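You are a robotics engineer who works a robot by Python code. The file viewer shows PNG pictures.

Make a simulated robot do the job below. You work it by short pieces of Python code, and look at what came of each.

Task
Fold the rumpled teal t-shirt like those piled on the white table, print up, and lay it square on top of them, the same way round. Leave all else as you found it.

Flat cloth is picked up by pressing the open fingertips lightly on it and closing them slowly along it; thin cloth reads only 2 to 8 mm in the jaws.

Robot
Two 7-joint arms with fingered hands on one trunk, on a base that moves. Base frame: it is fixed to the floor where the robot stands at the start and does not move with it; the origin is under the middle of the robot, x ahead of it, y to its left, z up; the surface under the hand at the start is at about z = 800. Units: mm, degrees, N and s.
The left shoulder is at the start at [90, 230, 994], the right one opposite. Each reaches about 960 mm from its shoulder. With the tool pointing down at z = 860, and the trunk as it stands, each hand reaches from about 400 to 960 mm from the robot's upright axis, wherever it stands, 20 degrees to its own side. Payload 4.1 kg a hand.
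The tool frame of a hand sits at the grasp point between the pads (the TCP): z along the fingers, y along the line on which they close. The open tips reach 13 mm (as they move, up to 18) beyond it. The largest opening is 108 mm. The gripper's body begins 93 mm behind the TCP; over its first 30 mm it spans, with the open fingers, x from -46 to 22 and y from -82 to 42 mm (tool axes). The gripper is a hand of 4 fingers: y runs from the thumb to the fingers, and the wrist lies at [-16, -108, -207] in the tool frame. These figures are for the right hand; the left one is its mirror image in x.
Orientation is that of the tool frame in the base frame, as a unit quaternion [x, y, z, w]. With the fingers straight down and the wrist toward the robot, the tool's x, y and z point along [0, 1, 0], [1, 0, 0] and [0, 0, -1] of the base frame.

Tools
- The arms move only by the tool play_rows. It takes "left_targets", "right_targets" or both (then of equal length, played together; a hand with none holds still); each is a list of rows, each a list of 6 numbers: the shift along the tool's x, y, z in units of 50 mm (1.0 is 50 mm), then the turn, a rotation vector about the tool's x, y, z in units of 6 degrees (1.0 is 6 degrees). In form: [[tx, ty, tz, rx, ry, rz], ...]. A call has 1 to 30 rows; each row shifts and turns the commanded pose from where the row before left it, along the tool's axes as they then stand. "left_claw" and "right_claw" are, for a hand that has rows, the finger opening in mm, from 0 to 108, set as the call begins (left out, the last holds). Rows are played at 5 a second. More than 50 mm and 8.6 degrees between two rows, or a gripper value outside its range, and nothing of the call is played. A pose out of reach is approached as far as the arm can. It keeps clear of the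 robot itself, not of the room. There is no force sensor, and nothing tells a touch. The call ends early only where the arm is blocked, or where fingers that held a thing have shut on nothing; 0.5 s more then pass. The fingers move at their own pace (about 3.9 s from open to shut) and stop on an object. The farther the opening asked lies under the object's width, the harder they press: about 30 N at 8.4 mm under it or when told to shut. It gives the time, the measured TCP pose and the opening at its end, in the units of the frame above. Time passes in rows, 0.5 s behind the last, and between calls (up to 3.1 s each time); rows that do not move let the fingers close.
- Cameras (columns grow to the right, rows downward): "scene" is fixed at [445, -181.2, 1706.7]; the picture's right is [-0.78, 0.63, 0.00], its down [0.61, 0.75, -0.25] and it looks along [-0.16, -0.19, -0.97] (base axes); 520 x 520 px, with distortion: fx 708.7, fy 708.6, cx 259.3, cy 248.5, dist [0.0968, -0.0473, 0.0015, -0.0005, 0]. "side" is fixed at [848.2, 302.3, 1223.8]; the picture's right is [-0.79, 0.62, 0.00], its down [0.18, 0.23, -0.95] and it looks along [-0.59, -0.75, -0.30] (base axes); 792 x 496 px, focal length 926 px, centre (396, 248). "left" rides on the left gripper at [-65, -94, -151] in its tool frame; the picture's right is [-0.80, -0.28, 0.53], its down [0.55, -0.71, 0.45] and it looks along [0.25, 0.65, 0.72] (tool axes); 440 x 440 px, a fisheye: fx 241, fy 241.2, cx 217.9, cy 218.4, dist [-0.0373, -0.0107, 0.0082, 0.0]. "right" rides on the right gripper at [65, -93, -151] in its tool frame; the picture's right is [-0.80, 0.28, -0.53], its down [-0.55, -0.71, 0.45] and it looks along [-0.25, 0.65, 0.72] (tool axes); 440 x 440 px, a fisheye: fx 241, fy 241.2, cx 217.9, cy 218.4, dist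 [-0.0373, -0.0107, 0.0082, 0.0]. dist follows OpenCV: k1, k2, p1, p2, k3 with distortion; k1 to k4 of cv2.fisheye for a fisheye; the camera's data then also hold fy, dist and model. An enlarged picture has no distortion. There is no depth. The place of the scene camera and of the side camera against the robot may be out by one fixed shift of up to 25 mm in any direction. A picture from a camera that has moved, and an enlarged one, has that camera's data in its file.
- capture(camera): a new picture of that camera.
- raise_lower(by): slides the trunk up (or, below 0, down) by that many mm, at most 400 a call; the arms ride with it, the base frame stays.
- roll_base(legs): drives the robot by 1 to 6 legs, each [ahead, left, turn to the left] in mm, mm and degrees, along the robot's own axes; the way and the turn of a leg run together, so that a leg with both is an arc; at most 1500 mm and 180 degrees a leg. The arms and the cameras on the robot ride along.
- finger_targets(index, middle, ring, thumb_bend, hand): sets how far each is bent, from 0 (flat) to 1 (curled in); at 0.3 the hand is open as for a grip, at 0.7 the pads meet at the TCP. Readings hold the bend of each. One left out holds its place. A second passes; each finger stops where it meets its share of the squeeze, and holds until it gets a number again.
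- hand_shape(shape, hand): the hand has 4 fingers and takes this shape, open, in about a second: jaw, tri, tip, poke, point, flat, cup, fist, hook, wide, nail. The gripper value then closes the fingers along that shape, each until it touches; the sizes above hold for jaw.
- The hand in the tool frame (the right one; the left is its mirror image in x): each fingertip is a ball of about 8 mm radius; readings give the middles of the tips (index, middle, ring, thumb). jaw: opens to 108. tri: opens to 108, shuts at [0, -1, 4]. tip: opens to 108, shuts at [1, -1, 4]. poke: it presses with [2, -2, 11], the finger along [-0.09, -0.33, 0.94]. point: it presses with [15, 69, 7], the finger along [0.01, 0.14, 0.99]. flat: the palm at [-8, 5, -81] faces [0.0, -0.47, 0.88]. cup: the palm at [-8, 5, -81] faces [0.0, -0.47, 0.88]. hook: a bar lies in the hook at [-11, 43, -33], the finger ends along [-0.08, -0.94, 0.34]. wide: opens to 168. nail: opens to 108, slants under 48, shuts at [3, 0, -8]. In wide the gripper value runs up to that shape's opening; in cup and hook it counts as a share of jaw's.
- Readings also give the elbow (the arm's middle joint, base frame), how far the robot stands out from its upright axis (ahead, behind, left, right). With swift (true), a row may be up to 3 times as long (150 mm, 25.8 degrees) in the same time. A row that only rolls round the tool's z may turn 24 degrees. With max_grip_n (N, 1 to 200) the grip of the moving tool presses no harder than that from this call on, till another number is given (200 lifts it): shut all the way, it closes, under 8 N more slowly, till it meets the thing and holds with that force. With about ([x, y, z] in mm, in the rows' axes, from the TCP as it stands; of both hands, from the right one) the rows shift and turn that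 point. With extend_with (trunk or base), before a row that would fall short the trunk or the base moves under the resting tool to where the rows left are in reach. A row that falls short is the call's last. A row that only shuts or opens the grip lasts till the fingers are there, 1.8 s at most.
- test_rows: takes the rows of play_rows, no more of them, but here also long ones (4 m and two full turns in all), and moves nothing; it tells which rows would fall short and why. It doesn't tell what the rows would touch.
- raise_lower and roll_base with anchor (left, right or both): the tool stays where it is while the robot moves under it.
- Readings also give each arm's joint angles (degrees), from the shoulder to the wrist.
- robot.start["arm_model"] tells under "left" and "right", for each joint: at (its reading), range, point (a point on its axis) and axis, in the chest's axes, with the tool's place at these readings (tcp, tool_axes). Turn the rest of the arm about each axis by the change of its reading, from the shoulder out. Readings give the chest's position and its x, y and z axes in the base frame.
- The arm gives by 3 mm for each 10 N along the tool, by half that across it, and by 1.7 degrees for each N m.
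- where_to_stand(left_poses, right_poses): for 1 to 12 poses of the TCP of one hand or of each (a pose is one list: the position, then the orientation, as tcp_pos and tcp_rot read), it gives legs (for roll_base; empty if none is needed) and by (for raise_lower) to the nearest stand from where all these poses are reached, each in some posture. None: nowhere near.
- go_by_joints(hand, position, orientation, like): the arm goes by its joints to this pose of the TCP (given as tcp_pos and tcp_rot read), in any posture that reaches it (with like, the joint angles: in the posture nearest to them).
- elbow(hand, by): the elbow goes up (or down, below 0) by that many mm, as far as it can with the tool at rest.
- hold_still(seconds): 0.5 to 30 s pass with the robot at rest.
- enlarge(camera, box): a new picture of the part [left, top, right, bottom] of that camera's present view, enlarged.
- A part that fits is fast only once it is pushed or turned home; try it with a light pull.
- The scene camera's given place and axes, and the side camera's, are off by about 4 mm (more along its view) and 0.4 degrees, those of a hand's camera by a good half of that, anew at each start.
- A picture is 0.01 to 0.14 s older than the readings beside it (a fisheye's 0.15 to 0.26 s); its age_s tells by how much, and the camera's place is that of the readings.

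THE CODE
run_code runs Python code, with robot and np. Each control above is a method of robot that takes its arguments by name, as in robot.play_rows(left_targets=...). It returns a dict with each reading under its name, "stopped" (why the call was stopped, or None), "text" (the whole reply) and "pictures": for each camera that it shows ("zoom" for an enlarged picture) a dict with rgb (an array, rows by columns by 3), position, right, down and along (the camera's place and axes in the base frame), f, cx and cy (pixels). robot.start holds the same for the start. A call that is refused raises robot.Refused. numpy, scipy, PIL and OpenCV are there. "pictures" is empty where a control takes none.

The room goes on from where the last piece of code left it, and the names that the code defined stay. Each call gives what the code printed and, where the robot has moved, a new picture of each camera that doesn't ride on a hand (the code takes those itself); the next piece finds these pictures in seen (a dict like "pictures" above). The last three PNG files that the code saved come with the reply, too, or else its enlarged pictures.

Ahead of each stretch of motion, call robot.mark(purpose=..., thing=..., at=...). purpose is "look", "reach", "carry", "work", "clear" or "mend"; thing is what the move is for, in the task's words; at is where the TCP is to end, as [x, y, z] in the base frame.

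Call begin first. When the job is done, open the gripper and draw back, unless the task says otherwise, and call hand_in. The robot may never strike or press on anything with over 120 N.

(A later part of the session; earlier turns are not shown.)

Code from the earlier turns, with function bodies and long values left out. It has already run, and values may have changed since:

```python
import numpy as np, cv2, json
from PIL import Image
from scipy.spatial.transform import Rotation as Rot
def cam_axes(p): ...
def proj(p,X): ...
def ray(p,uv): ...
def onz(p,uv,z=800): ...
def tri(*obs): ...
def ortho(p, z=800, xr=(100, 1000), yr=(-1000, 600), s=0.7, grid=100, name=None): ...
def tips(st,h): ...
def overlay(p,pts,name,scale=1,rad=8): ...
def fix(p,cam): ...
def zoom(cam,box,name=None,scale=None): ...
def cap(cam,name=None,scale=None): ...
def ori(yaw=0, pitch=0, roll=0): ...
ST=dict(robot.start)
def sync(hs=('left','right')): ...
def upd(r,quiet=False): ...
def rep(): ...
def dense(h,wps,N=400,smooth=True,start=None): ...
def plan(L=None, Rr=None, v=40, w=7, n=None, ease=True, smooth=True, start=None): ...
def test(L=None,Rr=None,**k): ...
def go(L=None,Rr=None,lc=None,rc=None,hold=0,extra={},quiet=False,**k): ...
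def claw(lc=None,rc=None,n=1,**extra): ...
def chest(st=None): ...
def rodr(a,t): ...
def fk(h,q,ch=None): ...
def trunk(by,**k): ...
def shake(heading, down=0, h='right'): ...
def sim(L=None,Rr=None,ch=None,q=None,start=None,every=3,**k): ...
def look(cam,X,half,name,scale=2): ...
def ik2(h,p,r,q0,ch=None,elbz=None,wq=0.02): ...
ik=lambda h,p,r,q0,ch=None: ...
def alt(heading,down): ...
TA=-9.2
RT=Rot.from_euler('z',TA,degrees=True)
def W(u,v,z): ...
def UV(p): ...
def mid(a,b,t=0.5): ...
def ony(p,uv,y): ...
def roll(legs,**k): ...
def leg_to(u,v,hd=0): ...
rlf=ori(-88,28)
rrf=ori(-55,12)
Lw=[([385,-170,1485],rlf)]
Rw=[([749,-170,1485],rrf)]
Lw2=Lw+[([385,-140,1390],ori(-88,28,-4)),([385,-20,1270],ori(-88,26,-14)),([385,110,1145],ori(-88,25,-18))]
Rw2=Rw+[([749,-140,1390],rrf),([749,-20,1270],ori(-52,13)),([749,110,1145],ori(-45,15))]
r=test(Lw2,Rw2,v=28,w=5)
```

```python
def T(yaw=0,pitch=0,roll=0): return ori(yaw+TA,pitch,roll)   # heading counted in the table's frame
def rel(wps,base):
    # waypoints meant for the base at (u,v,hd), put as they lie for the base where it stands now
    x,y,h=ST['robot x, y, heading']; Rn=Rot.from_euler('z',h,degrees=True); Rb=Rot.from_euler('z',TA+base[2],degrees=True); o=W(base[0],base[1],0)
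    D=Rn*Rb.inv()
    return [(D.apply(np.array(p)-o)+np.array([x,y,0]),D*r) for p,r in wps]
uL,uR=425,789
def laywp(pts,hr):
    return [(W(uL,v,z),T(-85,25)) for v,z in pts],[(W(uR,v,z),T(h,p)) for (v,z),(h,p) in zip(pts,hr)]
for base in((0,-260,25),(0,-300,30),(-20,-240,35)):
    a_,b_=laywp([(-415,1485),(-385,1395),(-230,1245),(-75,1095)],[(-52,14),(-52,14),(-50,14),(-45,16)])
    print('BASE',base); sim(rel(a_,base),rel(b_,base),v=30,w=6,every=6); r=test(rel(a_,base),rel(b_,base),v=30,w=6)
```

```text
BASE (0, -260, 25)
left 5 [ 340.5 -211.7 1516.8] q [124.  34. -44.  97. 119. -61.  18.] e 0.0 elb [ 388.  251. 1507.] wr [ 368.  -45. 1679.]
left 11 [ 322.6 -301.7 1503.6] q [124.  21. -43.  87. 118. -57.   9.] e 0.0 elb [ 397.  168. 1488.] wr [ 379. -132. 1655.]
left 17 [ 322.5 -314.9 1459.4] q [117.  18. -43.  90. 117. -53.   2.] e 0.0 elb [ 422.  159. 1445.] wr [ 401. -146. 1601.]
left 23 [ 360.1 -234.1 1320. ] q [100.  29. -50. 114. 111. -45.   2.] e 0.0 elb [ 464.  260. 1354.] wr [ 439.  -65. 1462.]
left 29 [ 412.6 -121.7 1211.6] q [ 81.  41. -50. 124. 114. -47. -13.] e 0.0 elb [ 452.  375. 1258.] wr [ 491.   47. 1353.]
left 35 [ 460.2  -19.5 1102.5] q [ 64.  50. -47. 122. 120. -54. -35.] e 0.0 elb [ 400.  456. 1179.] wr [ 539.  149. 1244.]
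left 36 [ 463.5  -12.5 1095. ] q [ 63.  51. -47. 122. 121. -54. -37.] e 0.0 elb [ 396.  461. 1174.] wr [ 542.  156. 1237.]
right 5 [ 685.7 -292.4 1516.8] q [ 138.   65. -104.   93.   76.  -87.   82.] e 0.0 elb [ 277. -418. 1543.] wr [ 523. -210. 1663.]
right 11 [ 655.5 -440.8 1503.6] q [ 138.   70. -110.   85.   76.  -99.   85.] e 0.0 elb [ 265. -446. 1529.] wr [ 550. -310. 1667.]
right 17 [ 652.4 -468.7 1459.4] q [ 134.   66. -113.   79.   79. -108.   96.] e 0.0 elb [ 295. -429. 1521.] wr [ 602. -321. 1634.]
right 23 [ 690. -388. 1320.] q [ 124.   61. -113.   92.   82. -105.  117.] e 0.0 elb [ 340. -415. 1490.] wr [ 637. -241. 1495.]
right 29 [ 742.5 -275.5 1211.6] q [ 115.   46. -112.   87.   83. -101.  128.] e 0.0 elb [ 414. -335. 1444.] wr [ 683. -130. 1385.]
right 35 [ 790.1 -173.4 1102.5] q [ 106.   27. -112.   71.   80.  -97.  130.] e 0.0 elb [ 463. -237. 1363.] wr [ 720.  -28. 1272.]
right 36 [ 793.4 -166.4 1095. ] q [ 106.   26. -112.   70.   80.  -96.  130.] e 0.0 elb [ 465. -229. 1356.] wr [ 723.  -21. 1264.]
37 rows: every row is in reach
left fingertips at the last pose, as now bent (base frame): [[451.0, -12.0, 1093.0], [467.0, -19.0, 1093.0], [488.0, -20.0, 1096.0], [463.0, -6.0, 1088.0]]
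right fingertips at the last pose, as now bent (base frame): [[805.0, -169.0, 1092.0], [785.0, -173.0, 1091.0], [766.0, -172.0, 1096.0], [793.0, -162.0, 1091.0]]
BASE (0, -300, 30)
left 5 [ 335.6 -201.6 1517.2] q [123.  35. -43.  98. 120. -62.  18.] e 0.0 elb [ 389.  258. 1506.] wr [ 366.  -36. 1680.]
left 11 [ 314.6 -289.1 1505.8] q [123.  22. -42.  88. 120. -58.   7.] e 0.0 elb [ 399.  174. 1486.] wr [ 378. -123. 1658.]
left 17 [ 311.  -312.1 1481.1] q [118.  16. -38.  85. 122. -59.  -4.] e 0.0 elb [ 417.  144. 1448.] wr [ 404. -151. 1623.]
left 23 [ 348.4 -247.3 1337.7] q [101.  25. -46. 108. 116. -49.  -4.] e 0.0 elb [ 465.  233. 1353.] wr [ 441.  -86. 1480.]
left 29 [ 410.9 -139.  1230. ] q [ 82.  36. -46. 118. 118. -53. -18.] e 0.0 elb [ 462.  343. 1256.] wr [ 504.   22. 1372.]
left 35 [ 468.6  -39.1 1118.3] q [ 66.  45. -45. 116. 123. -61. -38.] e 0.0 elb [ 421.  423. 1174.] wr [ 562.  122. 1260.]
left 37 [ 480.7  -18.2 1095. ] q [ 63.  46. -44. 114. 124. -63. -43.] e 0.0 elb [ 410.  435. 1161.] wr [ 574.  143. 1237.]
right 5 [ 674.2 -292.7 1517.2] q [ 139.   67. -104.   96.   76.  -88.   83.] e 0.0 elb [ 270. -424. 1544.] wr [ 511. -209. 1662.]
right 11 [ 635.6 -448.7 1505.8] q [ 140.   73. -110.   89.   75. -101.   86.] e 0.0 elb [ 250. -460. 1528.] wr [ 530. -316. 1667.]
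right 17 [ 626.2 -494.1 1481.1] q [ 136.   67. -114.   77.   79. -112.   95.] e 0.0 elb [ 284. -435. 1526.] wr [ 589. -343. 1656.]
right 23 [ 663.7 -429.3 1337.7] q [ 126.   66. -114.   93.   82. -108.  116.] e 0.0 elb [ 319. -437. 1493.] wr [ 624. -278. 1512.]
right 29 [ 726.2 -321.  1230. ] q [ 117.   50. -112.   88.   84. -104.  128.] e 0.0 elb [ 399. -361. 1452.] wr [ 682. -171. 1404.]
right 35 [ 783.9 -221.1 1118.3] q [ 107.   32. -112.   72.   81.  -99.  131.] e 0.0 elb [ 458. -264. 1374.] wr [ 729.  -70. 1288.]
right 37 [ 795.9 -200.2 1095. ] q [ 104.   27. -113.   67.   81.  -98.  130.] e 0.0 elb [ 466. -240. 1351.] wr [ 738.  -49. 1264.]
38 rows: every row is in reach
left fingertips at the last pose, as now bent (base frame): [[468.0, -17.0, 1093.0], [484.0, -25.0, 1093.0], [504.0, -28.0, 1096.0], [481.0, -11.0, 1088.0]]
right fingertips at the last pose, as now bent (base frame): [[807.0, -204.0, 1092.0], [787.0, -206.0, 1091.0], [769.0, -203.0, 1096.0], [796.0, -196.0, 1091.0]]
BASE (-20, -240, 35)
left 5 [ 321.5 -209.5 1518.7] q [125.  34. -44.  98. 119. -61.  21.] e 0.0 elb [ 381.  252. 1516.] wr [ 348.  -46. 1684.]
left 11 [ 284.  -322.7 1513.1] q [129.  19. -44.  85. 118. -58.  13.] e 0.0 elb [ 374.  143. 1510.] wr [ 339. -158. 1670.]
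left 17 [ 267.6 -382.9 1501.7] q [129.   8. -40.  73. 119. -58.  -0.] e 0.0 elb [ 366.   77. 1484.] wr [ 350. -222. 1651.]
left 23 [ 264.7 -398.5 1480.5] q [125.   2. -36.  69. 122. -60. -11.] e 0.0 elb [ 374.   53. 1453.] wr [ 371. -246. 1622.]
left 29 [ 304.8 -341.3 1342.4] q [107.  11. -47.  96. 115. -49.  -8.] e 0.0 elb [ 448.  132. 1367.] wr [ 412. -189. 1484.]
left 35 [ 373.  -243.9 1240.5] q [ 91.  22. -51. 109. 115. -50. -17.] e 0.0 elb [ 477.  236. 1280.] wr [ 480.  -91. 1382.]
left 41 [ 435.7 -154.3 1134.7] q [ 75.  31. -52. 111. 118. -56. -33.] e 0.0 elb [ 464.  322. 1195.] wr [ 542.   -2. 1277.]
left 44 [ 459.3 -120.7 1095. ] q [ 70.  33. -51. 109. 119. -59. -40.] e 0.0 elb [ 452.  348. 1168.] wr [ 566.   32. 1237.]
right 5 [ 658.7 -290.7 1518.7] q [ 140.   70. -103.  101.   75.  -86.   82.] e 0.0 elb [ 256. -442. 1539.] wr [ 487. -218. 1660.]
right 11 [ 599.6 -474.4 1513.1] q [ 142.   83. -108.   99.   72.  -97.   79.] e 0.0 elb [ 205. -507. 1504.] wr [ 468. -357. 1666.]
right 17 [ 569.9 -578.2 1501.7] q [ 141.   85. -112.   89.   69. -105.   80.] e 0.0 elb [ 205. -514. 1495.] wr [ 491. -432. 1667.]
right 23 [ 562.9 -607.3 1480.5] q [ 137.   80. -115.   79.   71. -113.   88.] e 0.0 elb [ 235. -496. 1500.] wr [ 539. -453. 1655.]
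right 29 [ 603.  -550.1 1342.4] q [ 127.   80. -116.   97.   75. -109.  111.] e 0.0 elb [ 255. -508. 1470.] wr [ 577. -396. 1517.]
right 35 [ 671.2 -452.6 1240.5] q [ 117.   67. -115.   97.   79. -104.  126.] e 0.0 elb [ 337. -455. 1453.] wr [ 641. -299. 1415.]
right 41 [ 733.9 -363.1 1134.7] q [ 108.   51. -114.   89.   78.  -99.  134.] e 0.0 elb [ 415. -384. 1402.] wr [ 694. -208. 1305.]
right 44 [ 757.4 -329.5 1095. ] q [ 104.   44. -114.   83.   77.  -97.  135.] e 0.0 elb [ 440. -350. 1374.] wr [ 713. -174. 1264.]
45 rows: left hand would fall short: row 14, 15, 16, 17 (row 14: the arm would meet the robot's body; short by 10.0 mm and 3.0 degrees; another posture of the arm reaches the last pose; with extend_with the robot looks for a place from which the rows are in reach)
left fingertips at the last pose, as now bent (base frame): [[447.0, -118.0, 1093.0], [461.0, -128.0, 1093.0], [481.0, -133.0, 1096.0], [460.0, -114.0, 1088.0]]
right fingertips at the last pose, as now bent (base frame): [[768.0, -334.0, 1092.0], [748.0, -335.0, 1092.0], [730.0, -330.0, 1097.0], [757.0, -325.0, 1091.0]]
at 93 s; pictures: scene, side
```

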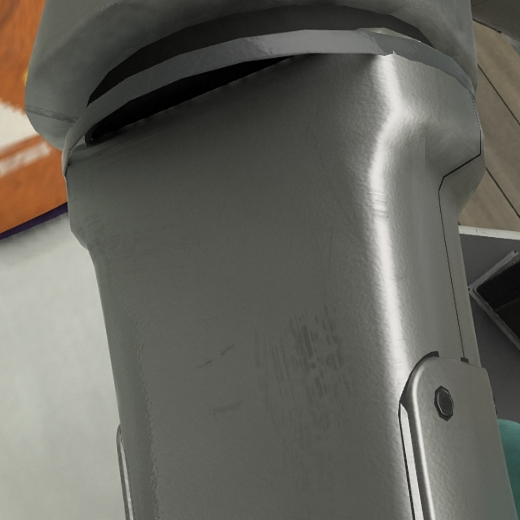

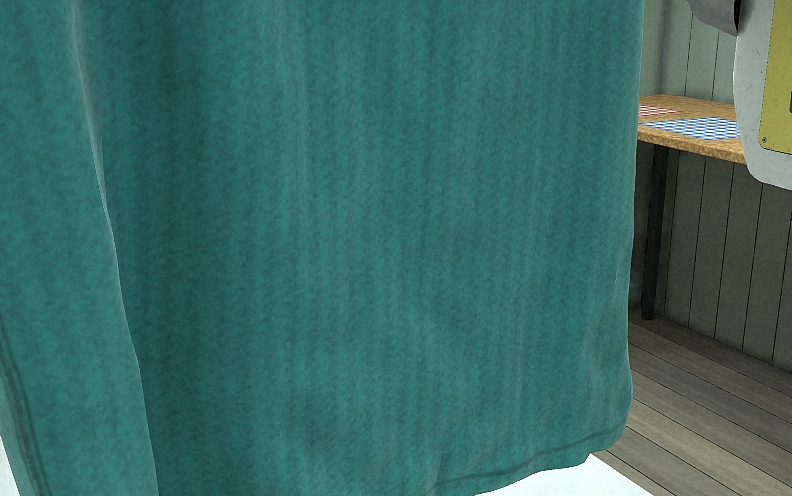

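```python
robot.mark(purpose='carry',thing='teal t-shirt, to be laid flat on the table',at=[float(x) for x in W(uL,-405,1485)])
roll([leg_to(0,-290,25)])
a_,b_=laywp([(-405,1485)],[(-52,14)])
r=test(a_,b_,v=25,w=5)
if 'every row' in r['text']:
    go(a_,b_,v=25,w=5)
    pl=cap('left','left.png',2)
```

```text
t 95.5 base [-45.4, -285.0, 15.1] chest z 1233.7
  left [333.2, -242.0, 1521.0] err [0. 0. 0.] 0.0 open 0.0 q [118.0, 52.7, -39.3, 105.2, 126.2, -70.6, 18.4] elb [205.0, 174.0, 1491.0]
  right [683.3, -148.5, 1520.8] err [0. 0. 0.] 0.0 open 0.0 q [135.9, 44.0, -98.1, 81.5, 75.1, -75.5, 79.1] elb [355.0, -477.0, 1554.0]
17 rows: every row is in reach
left fingertips at the last pose, as now bent (base frame): [[344.0, -471.0, 1481.0], [361.0, -473.0, 1482.0], [382.0, -469.0, 1485.0], [354.0, -462.0, 1477.0]]
right fingertips at the last pose, as now bent (base frame): [[726.0, -525.0, 1481.0], [707.0, -533.0, 1480.0], [688.0, -534.0, 1486.0], [712.0, -520.0, 1480.0]]
t 101.1 base [-45.4, -284.9, 15.1] chest z 1233.9
  left [354.5, -467.1, 1484.4] err [-0.3  0.6 -0.6] 0.2 open 0.0 q [116.6, 22.0, -39.9, 90.7, 120.2, -56.9, 1.2] elb [311.0, 5.0, 1453.0]
  right [714.1, -525.3, 1485.1] err [0.  0.6 0.1] 0.3 open 0.0 q [134.8, 58.9, -113.5, 71.0, 81.8, -109.4, 93.2] elb [356.0, -579.0, 1536.0]
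at 102 s; pictures: scene, side, left.png
```

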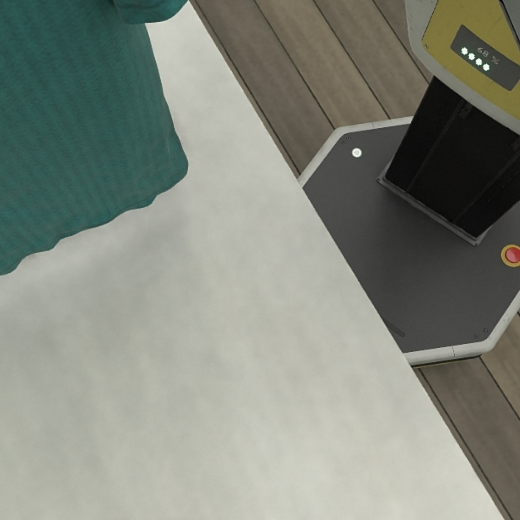

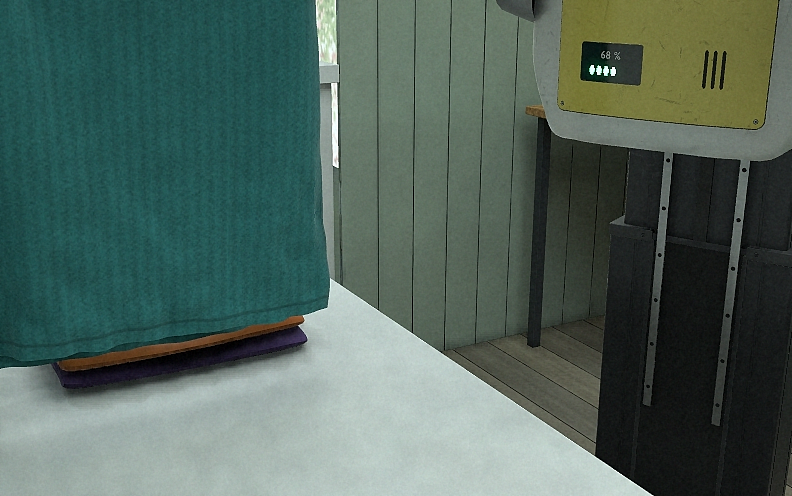

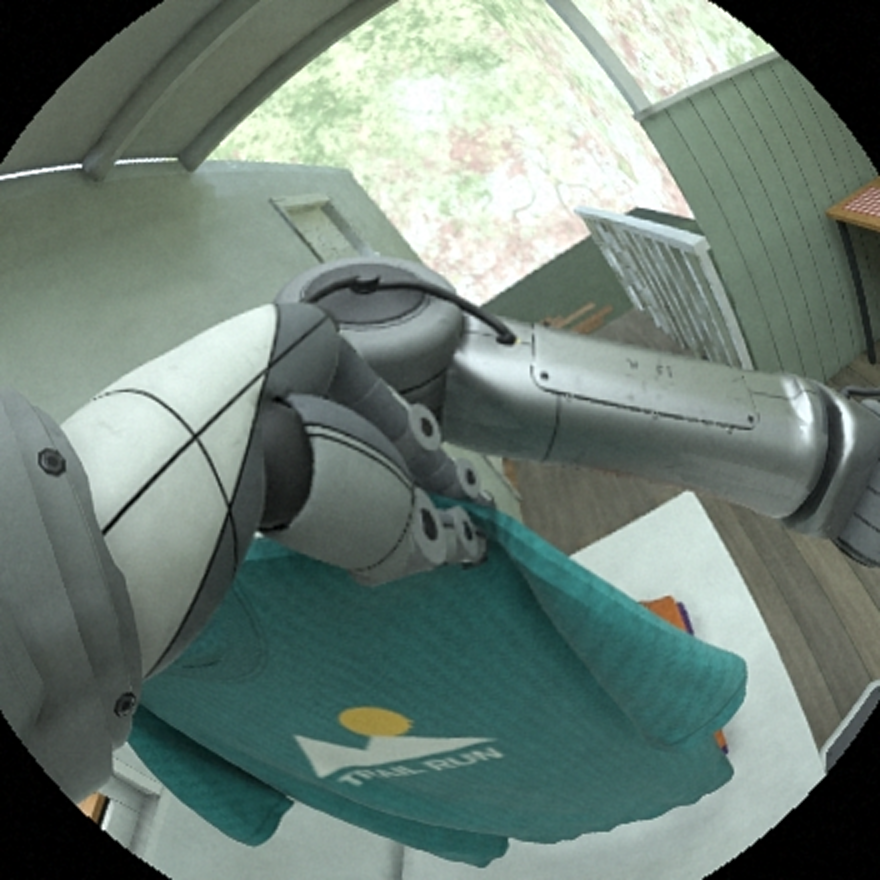

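```python
zs=cap('side'); sc=cap('scene')
X,e=tri((zs,(327,306)),(sc,(185,175)),(pl,(730,775))); print('near hem corner uv',UV(X),e)
a_,b_=laywp([(-385,1420),(-235,1262),(-80,1105)],[(-54,14),(-52,14),(-48,16)])
r=test(a_,b_,v=26,w=5)
if 'every row' in r['text']:
    robot.mark(purpose='work',thing='teal t-shirt, laid flat print down',at=[float(x) for x in W(uL,-80,1105)])
    go(a_,b_,v=26,w=5)
    pl=cap('left','left.png',2)
```

```text
near hem corner uv [ 400.1 -414.4  864. ] [2.9948369115267868, 4.856036616888792, 5.682041117173069]
21 rows: every row is in reach
left fingertips at the last pose, as now bent (base frame): [[397.0, -150.0, 1102.0], [413.0, -152.0, 1102.0], [434.0, -148.0, 1105.0], [406.0, -141.0, 1097.0]]
right fingertips at the last pose, as now bent (base frame): [[778.0, -204.0, 1102.0], [759.0, -212.0, 1101.0], [741.0, -214.0, 1106.0], [765.0, -199.0, 1101.0]]
t 109.1 base [-45.4, -284.9, 15.1] chest z 1233.7
  left [407.4, -145.9, 1104.6] err [ 0.7  1.  -0.4] 0.3 open 0.0 q [60.4, 52.9, -41.9, 121.2, 123.2, -58.2, -38.2] elb [197.0, 274.0, 1173.0]
  right [767.0, -203.8, 1105.6] err [0.9 1.3 0.6] 0.1 open 0.0 q [107.4, 18.5, -115.4, 58.9, 85.6, -96.7, 127.4] elb [446.1, -338.0, 1353.0]
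at 110 s; pictures: scene, side, left.png
```

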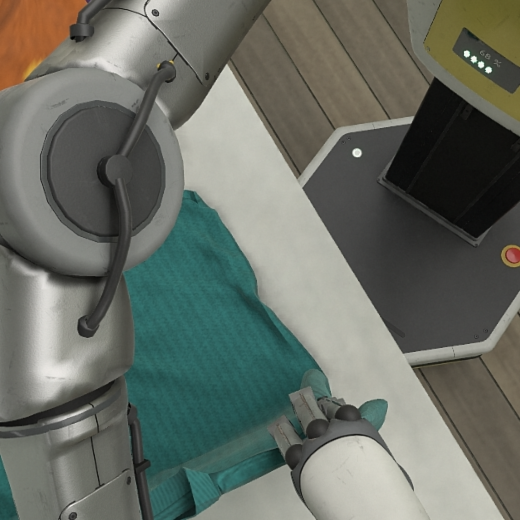

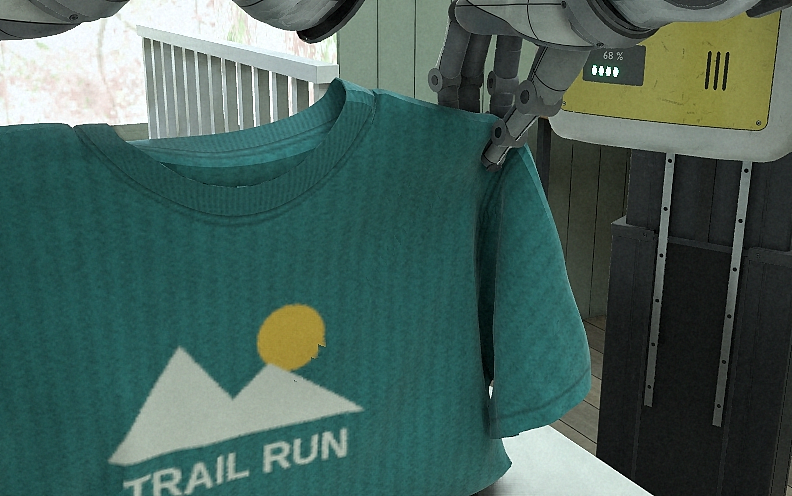

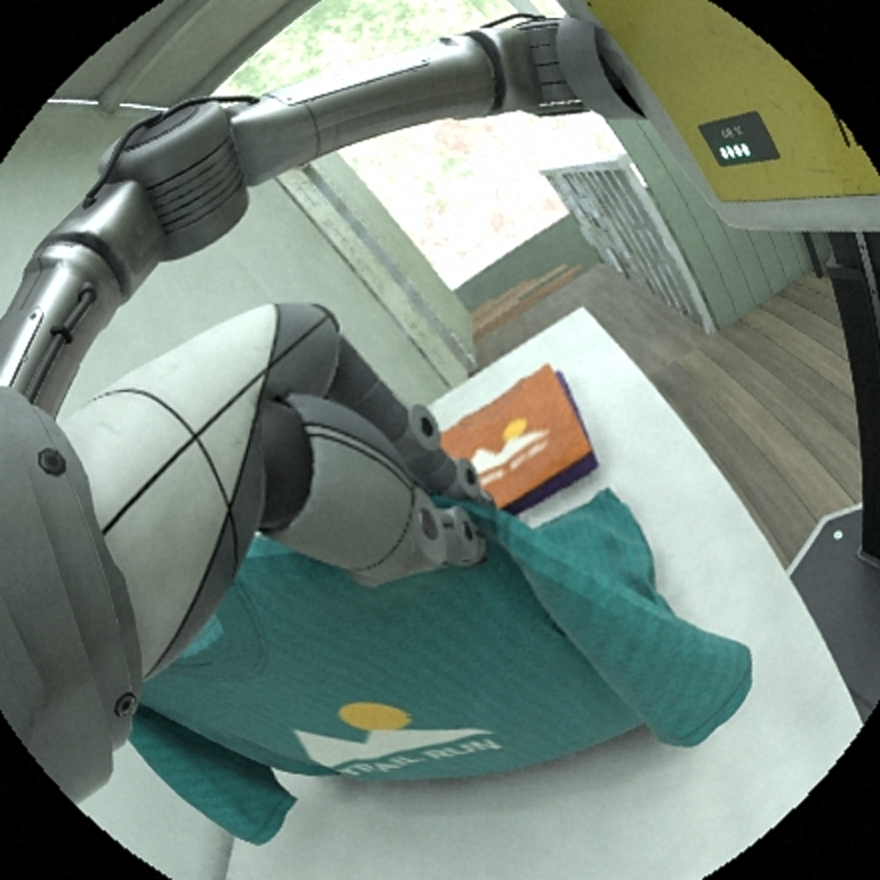

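```python
sc=cap('scene'); print('hem corner',UV(onz(sc,(190,191),803)))
robot.mark(purpose='work',thing='teal t-shirt, laid flat print down',at=[float(x) for x in W(uL,240,830)])
roll([leg_to(10,70,25)],anchor='both')
r=robot.raise_lower(by=-170,anchor='both'); upd(r)
print(UV(ST['left_tcp_pos']),UV(ST['right_tcp_pos']))
sync()
a_=[(W(uL,20,1005),T(-65,25)),(W(uL,130,900),T(-62,25)),(W(uL,240,828),T(-65,30))]
b_=[(W(uR,20,1005),T(-66,14)),(W(uR,130,900),T(-62,14)),(W(uR,240,828),T(-52,18))]
sim(a_,b_,v=26,w=5,every=4); r=test(a_,b_,v=26,w=5)
```

```text
hem corner [ 403.3 -410.2  803. ]
t 119.9 base [19.2, 76.5, 16.0] chest z 1233.3
  left [407.2, -146.3, 1104.6] err [ 0.5  0.6 -0.4] 0.1 open 0.0 q [79.0, 10.7, -67.0, 118.0, 69.0, -40.7, 14.3] elb [415.0, 373.0, 1172.0]
  right [766.5, -206.4, 1104.7] err [ 0.4 -1.3 -0.3] 0.2 open 0.0 q [115.1, 71.2, -130.3, 114.7, 64.6, -88.1, 137.0] elb [459.0, -311.0, 1432.0]
t 123.6 base [19.1, 76.4, 16.0] chest z 1064.7
  left [406.7, -146.2, 1104.9] err [-0.   0.7 -0.1] 0.0 open 0.0 q [95.4, 13.3, -51.0, 113.5, 88.6, -47.2, 14.9] elb [424.0, 360.0, 1126.0]
  right [766.4, -206.4, 1105.6] err [ 0.3 -1.3  0.6] 0.2 open 0.0 q [130.2, 73.9, -125.8, 107.8, 75.0, -96.3, 118.8] elb [415.0, -317.0, 1319.0]
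[ 424.8  -79.3 1104.9] [ 789.5  -81.2 1105.6]
left 3 [ 416.1  -89.  1046. ] q [ 85.  19. -56. 126.  67. -50.  32.] e 0.0 elb [ 416.  418. 1066.] wr [ 408.   97. 1188.]
left 7 [427.8 -17.2 973.4] q [ 72.  27. -61. 136.  52. -53.  37.] e 0.0 elb [380. 484. 990.] wr [ 390.  165. 1115.]
left 11 [439.8  57.2 902.5] q [ 61.  37. -64. 139.  50. -46.  28.] e 0.0 elb [317. 557. 946.] wr [ 396.  238. 1044.]
left 15 [453.4 141.  844.1] q [ 56.  52. -68. 136.  64. -27.   6.] e 0.0 elb [243. 630. 964.] wr [414. 332. 973.]
left 17 [457.9 169.  828. ] q [ 57.  57. -71. 134.  76. -20.  -7.] e 0.0 elb [228. 646. 988.] wr [420. 363. 953.]
right 3 [ 775.5 -147.8 1046.2] q [ 123.   62. -124.  101.   84.  -99.  133.] e 0.0 elb [ 467. -245. 1306.] wr [ 700.   -8. 1219.]
right 7 [787.1 -75.2 973.3] q [ 115.   49. -121.   92.   90. -100.  142.] e 0.0 elb [ 510. -167. 1267.] wr [ 729.   69. 1148.]
right 11 [799.1  -1.  902.5] q [ 108.   38. -120.   83.   90.  -97.  145.] e 0.0 elb [ 532. -100. 1217.] wr [ 734.  141. 1077.]
right 15 [812.7  82.8 844.1] q [ 102.   24. -120.   71.   86.  -94.  142.] e 0.0 elb [ 534.  -23. 1158.] wr [ 725.  223. 1010.]
right 17 [817.2 110.8 828. ] q [ 100.   19. -121.   65.   84.  -94.  139.] e 0.0 elb [ 529.    4. 1135.] wr [723. 249. 991.]
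18 rows: every row is in reach
left fingertips at the last pose, as now bent (base frame): [[448.0, 162.0, 824.0], [466.0, 166.0, 825.0], [483.0, 178.0, 827.0], [455.0, 174.0, 819.0]]
right fingertips at the last pose, as now bent (base frame): [[829.0, 112.0, 824.0], [810.0, 106.0, 823.0], [791.0, 105.0, 828.0], [816.0, 118.0, 823.0]]
at 125 s; pictures: scene, side
```

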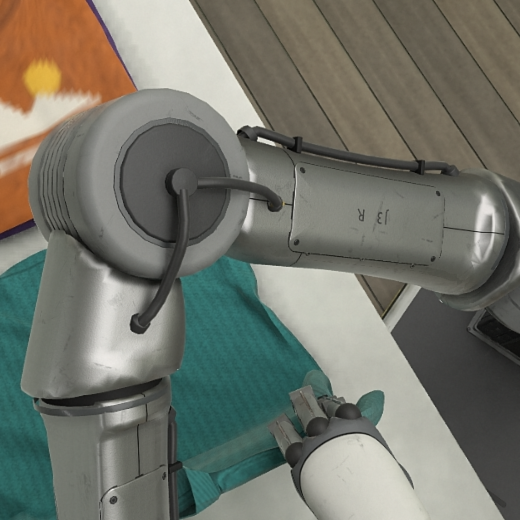

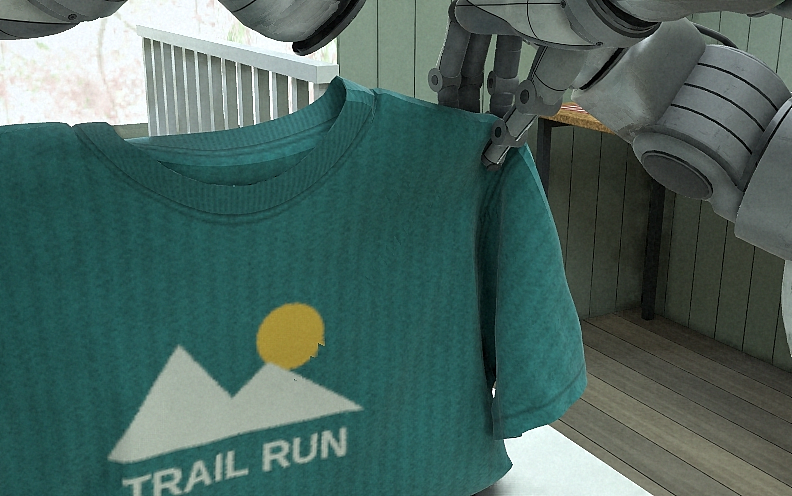

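```python
a_=[(W(uL,20,1005),T(-66,22)),(W(uL,130,900),T(-64,18)),(W(uL-2,236,826),T(-66,16))]
b_=[(W(uR,20,1005),T(-66,14)),(W(uR,130,900),T(-62,14)),(W(uR+2,236,826),T(-54,16))]
sim(a_,None,v=24,w=5,every=4); r=test(a_,b_,v=24,w=5)
if 'every row' in r['text']:
    go(a_,b_,v=24,w=5)
    pl=cap('left','left.png',2); pr=cap('right','right.png',2)
```

```text
left 3 [ 415.1  -94.9 1052. ] q [ 88.  19. -56. 124.  72. -49.  30.] e 0.0 elb [ 418.  411. 1084.] wr [ 413.   87. 1199.]
left 7 [425.6 -31.  987.6] q [ 78.  25. -60. 133.  58. -54.  38.] e 0.0 elb [ 395.  467. 1028.] wr [ 395.  143. 1141.]
left 11 [436.1  33.5 923.5] q [ 70.  34. -64. 137.  58. -51.  30.] e 0.0 elb [356. 528. 993.] wr [ 404.  201. 1084.]
left 15 [446.7 103.6 866.8] q [ 64.  44. -67. 137.  63. -45.  18.] e 0.0 elb [304. 587. 983.] wr [ 417.  266. 1033.]
left 19 [455.3 165.3 826. ] q [ 62.  52. -69. 135.  73. -38.   3.] e 0.0 elb [262. 625. 993.] wr [430. 325. 995.]
20 rows: every row is in reach
left fingertips at the last pose, as now bent (base frame): [[445.0, 159.0, 821.0], [463.0, 162.0, 822.0], [481.0, 173.0, 825.0], [452.0, 172.0, 818.0]]
right fingertips at the last pose, as now bent (base frame): [[830.0, 108.0, 822.0], [811.0, 102.0, 821.0], [792.0, 101.0, 826.0], [817.0, 113.0, 821.0]]
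t 129.6 base [19.1, 76.4, 16.0] chest z 1063.6
  left [455.3, 165.8, 825.5] err [ 0.   0.5 -0.5] 0.5 open 0.0 q [62.5, 53.1, -70.3, 135.5, 71.3, -36.8, 4.1] elb [261.0, 627.0, 999.0]
  right [818.3, 108.0, 825.7] err [-0.3  1.5 -0.3] 0.3 open 0.0 q [100.1, 20.3, -119.3, 65.0, 85.3, -94.2, 139.9] elb [530.0, -2.0, 1136.0]
at 131 s; pictures: scene, side, left.png, right.png
```

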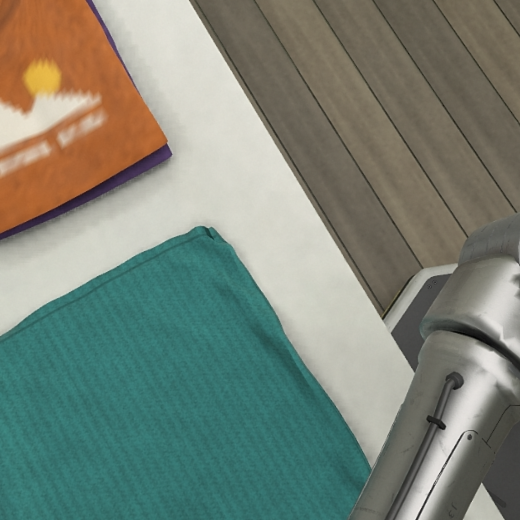

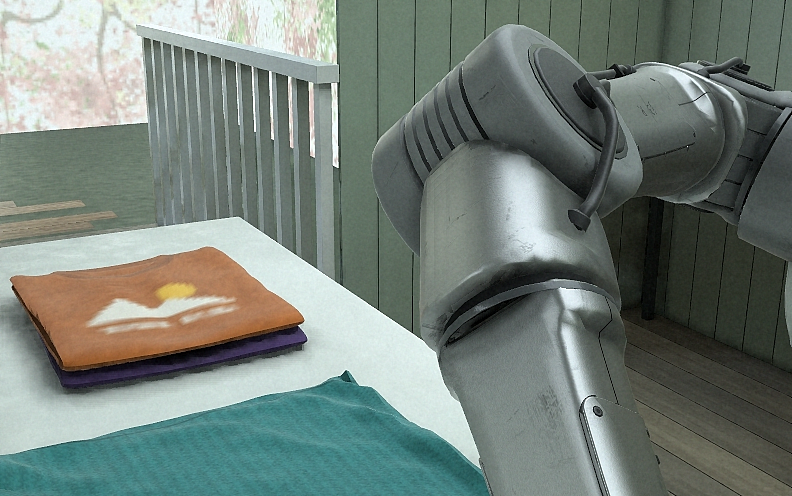

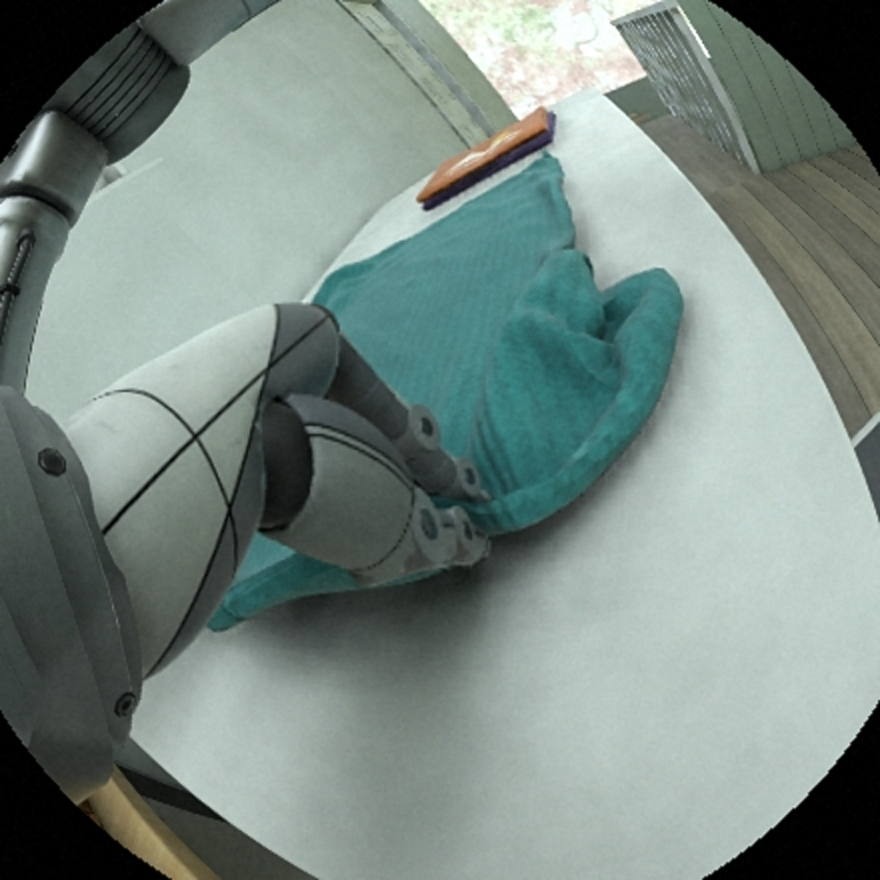

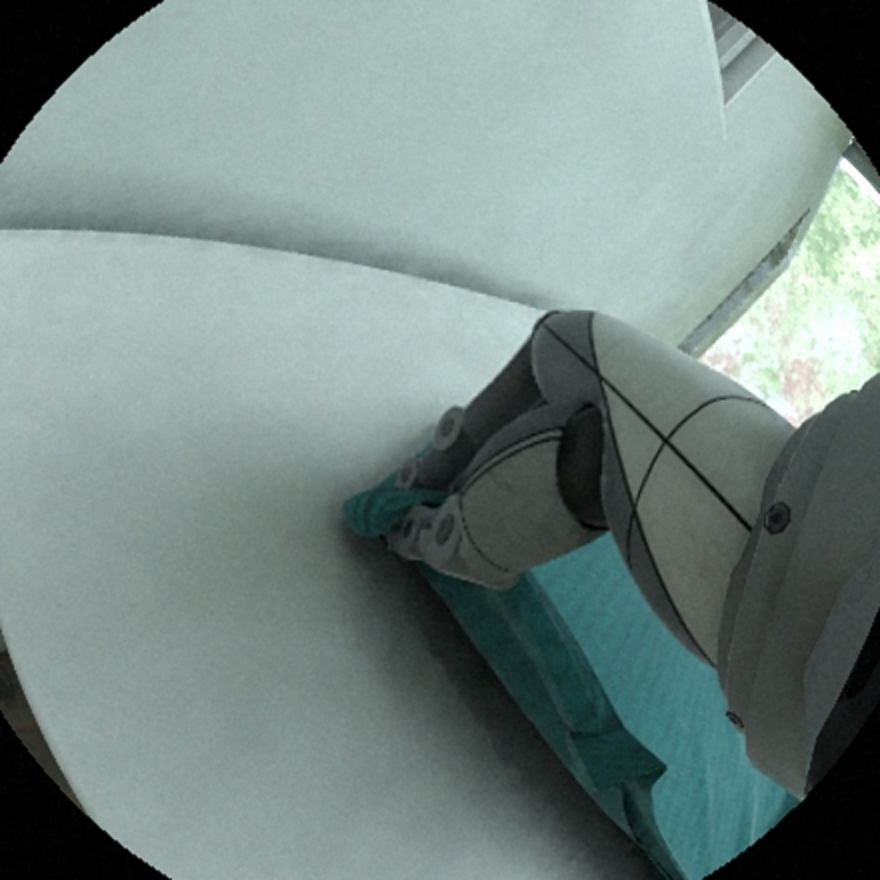

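```python
za=zoom('right',[190,250,400,440],'z1.png',2); zb=zoom('left',[80,240,230,340],'z2.png',2)
```

```text
at 131 s; pictures: z1.png, z2.png
```

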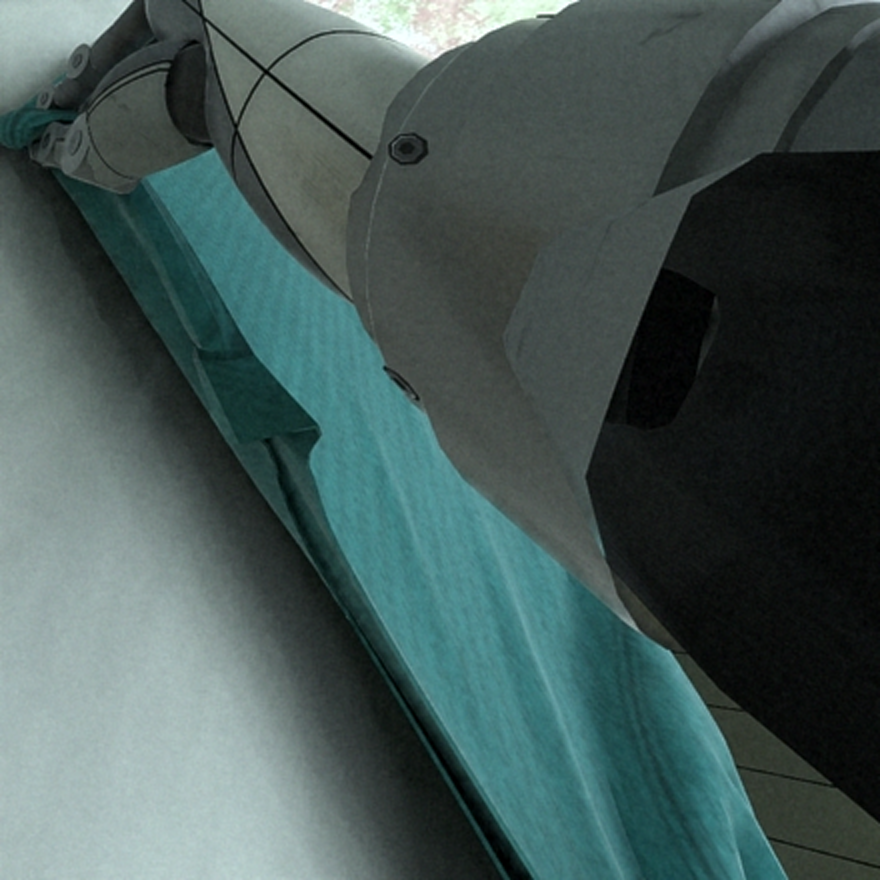

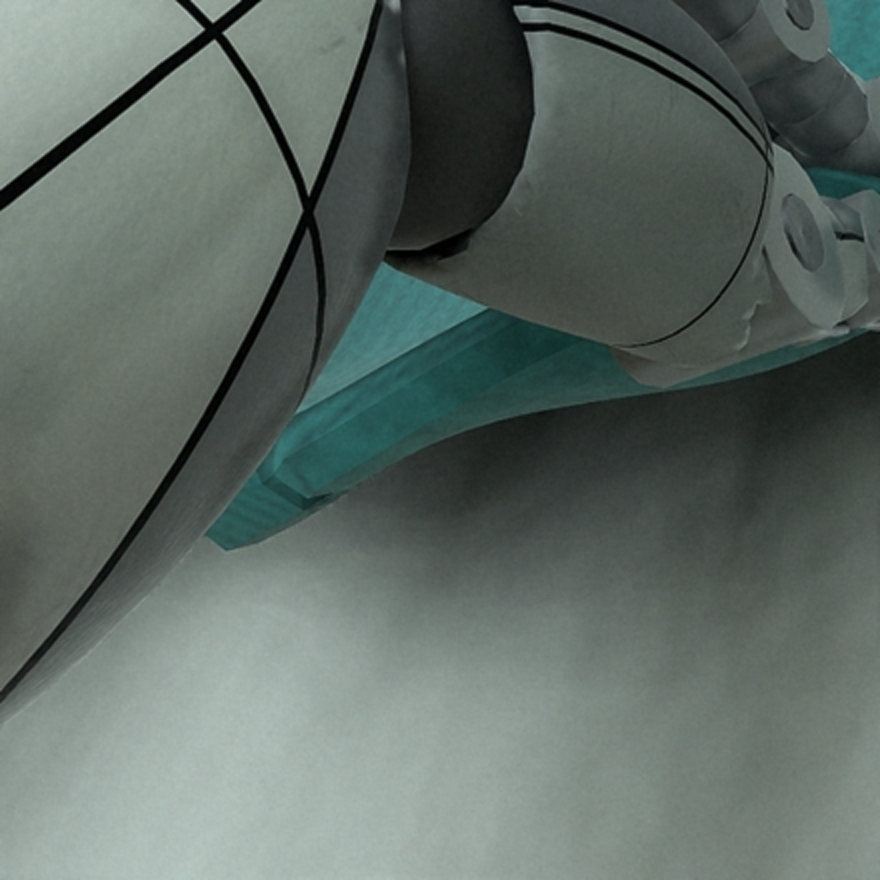

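```python
robot.mark(purpose='clear',thing='teal t-shirt',at=[float(x) for x in W(520,270,1080)])
claw(lc=45,rc=45,n=6)
a_=[(W(uL,262,850),T(-66,16)),(W(450,280,960),T(-45,10)),(W(520,330,1090),T(-10,0))]
b_=[(W(uR-5,255,855),T(-50,16)),(W(740,200,970),T(-20,10)),(W(600,20,1090),T(25,0))]
r=test(a_,b_,v=35,w=7)
if 'every row' in r['text']:
    go(a_,b_,v=35,w=7,lc=70,rc=70)
    pl=cap('left','left.png',2); pr=cap('right','right.png',2)
```

```text
t 132.7 base [19.1, 76.4, 16.0] chest z 1063.6
  left [455.3, 165.8, 825.6] err [ 0.   0.5 -0.4] 0.4 open 47.0 q [62.5, 53.1, -70.3, 135.6, 71.2, -36.9, 4.3] elb [261.0, 627.0, 999.0]
  right [818.7, 108.2, 825.3] err [ 0.1  1.7 -0.7] 0.3 open 46.1 q [100.1, 20.3, -119.3, 65.1, 85.2, -94.1, 139.9] elb [530.0, -3.0, 1136.0]
15 rows: every row is in reach
left fingertips at the last pose, as now bent (base frame): [[592.0, 226.0, 1085.0], [597.0, 244.0, 1085.0], [603.0, 261.0, 1089.0], [537.0, 258.0, 1086.0]]
right fingertips at the last pose, as now bent (base frame): [[622.0, -58.0, 1085.0], [627.0, -75.0, 1085.0], [632.0, -92.0, 1089.0], [566.0, -85.0, 1086.0]]
t 136.9 base [19.1, 76.4, 16.0] chest z 1064.0
  left [565.6, 244.2, 1089.2] err [-0.5  1.6 -0.8] 0.1 open 67.7 q [99.0, 55.1, -62.2, 120.7, 84.1, -75.4, 57.0] elb [294.0, 582.0, 1213.0]
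  right [595.0, -74.3, 1089.1] err [-0.5  1.9 -0.9] 0.3 open 70.0 q [135.9, 95.7, -110.8, 138.0, 87.9, -68.4, 68.7] elb [332.0, -423.0, 1274.0]
at 137 s; pictures: scene, side, left.png, right.png
```

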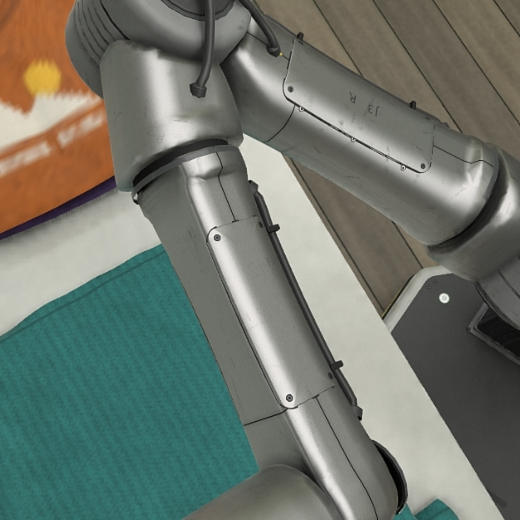

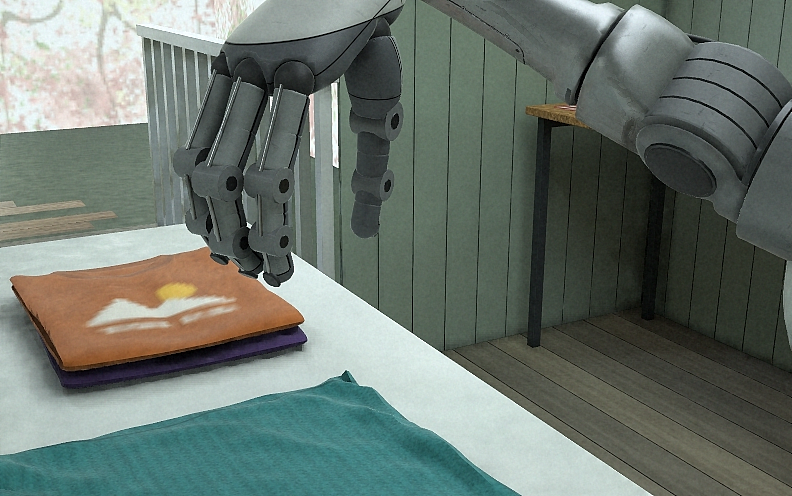

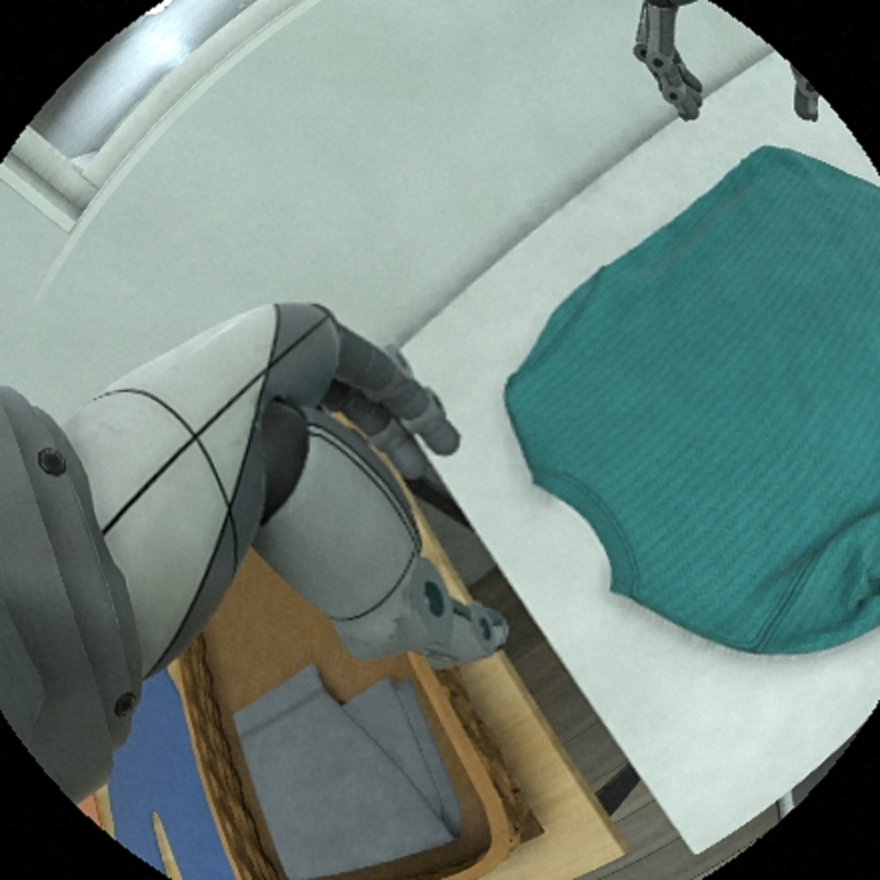

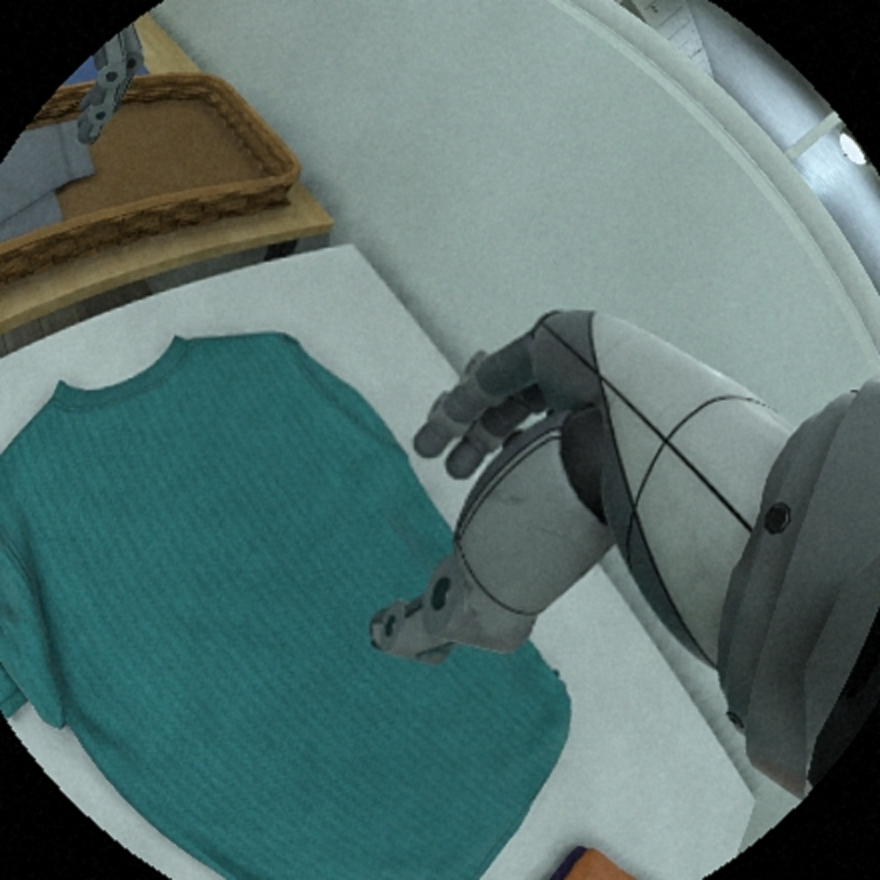

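```python
def orthoT(p,z=805,ur=(200,1050),vr=(-520,420),s=1.1,grid=100,name=None,marks=()):
    H=int((ur[1]-ur[0])*s); Wd=int((vr[1]-vr[0])*s)
    us=ur[1]-np.arange(H)/s; vs=vr[1]-np.arange(Wd)/s
    X=np.stack([np.repeat(us[:,None],Wd,1),np.repeat(vs[None],H,0),np.full((H,Wd),z)],-1)@RT.as_matrix().T
    ps=p if isinstance(p,list) else [p]; im=np.zeros((H,Wd,3),np.uint8)
    for q in ps[::-1]:
        uv=proj(q,X).astype(np.float32); h,w=q['rgb'].shape[:2]
        m=(uv[...,0]>=0)&(uv[...,1]>=0)&(uv[...,0]<=w-1)&(uv[...,1]<=h-1)
        im[m]=cv2.remap(np.ascontiguousarray(q['rgb']),uv[...,0],uv[...,1],cv2.INTER_CUBIC)[m]
    if grid:
        ov=im.copy(); gu=range(int(np.ceil(ur[0]/grid))*grid,ur[1]+1,grid); gv=range(int(np.ceil(vr[0]/grid))*grid,vr[1]+1,grid)
        for x in gu: r=int((ur[1]-x)*s); cv2.line(ov,(0,r),(Wd,r),(255,255,0),1)
        for y in gv: c=int((vr[1]-y)*s); cv2.line(ov,(c,0),(c,H),(255,255,0),1)
        im=cv2.addWeighted(ov,.25,im,.75,0)
        for x in gu: cv2.putText(im,str(x),(2,int((ur[1]-x)*s)-2),0,.45,(255,0,0),1)
        for y in gv: cv2.putText(im,str(y),(int((vr[1]-y)*s)+2,12),0,.45,(255,0,0),1)
    for m in marks: cv2.circle(im,(int((vr[1]-m[1])*s),int((ur[1]-m[0])*s)),4,(255,0,255),1)
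    if name: Image.fromarray(im).save(name)
    return im
def tiles(cam,n=3,ov=12):
    out=[]; p=cap(cam); H,Wd=p['rgb'].shape[:2]
    for i in range(n):
        for j in range(n):
            box=[max(0,Wd*i/n-ov),max(0,H*j/n-ov),min(Wd,Wd*(i+1)/n+ov),min(H,H*(j+1)/n+ov)]
            try: out.append(zoom(cam,box))
            except robot.Refused as e: pass
    out.sort(key=lambda q:-q['f']); return out
TL=tiles('left',4); TR=tiles('right',4)
orthoT(TL,name='o1.png'); orthoT(TR,name='o2.png'); sc=cap('scene'); orthoT(sc,name='o3.png')
```

```text
at 137 s; pictures: o1.png, o2.png, o3.png
```

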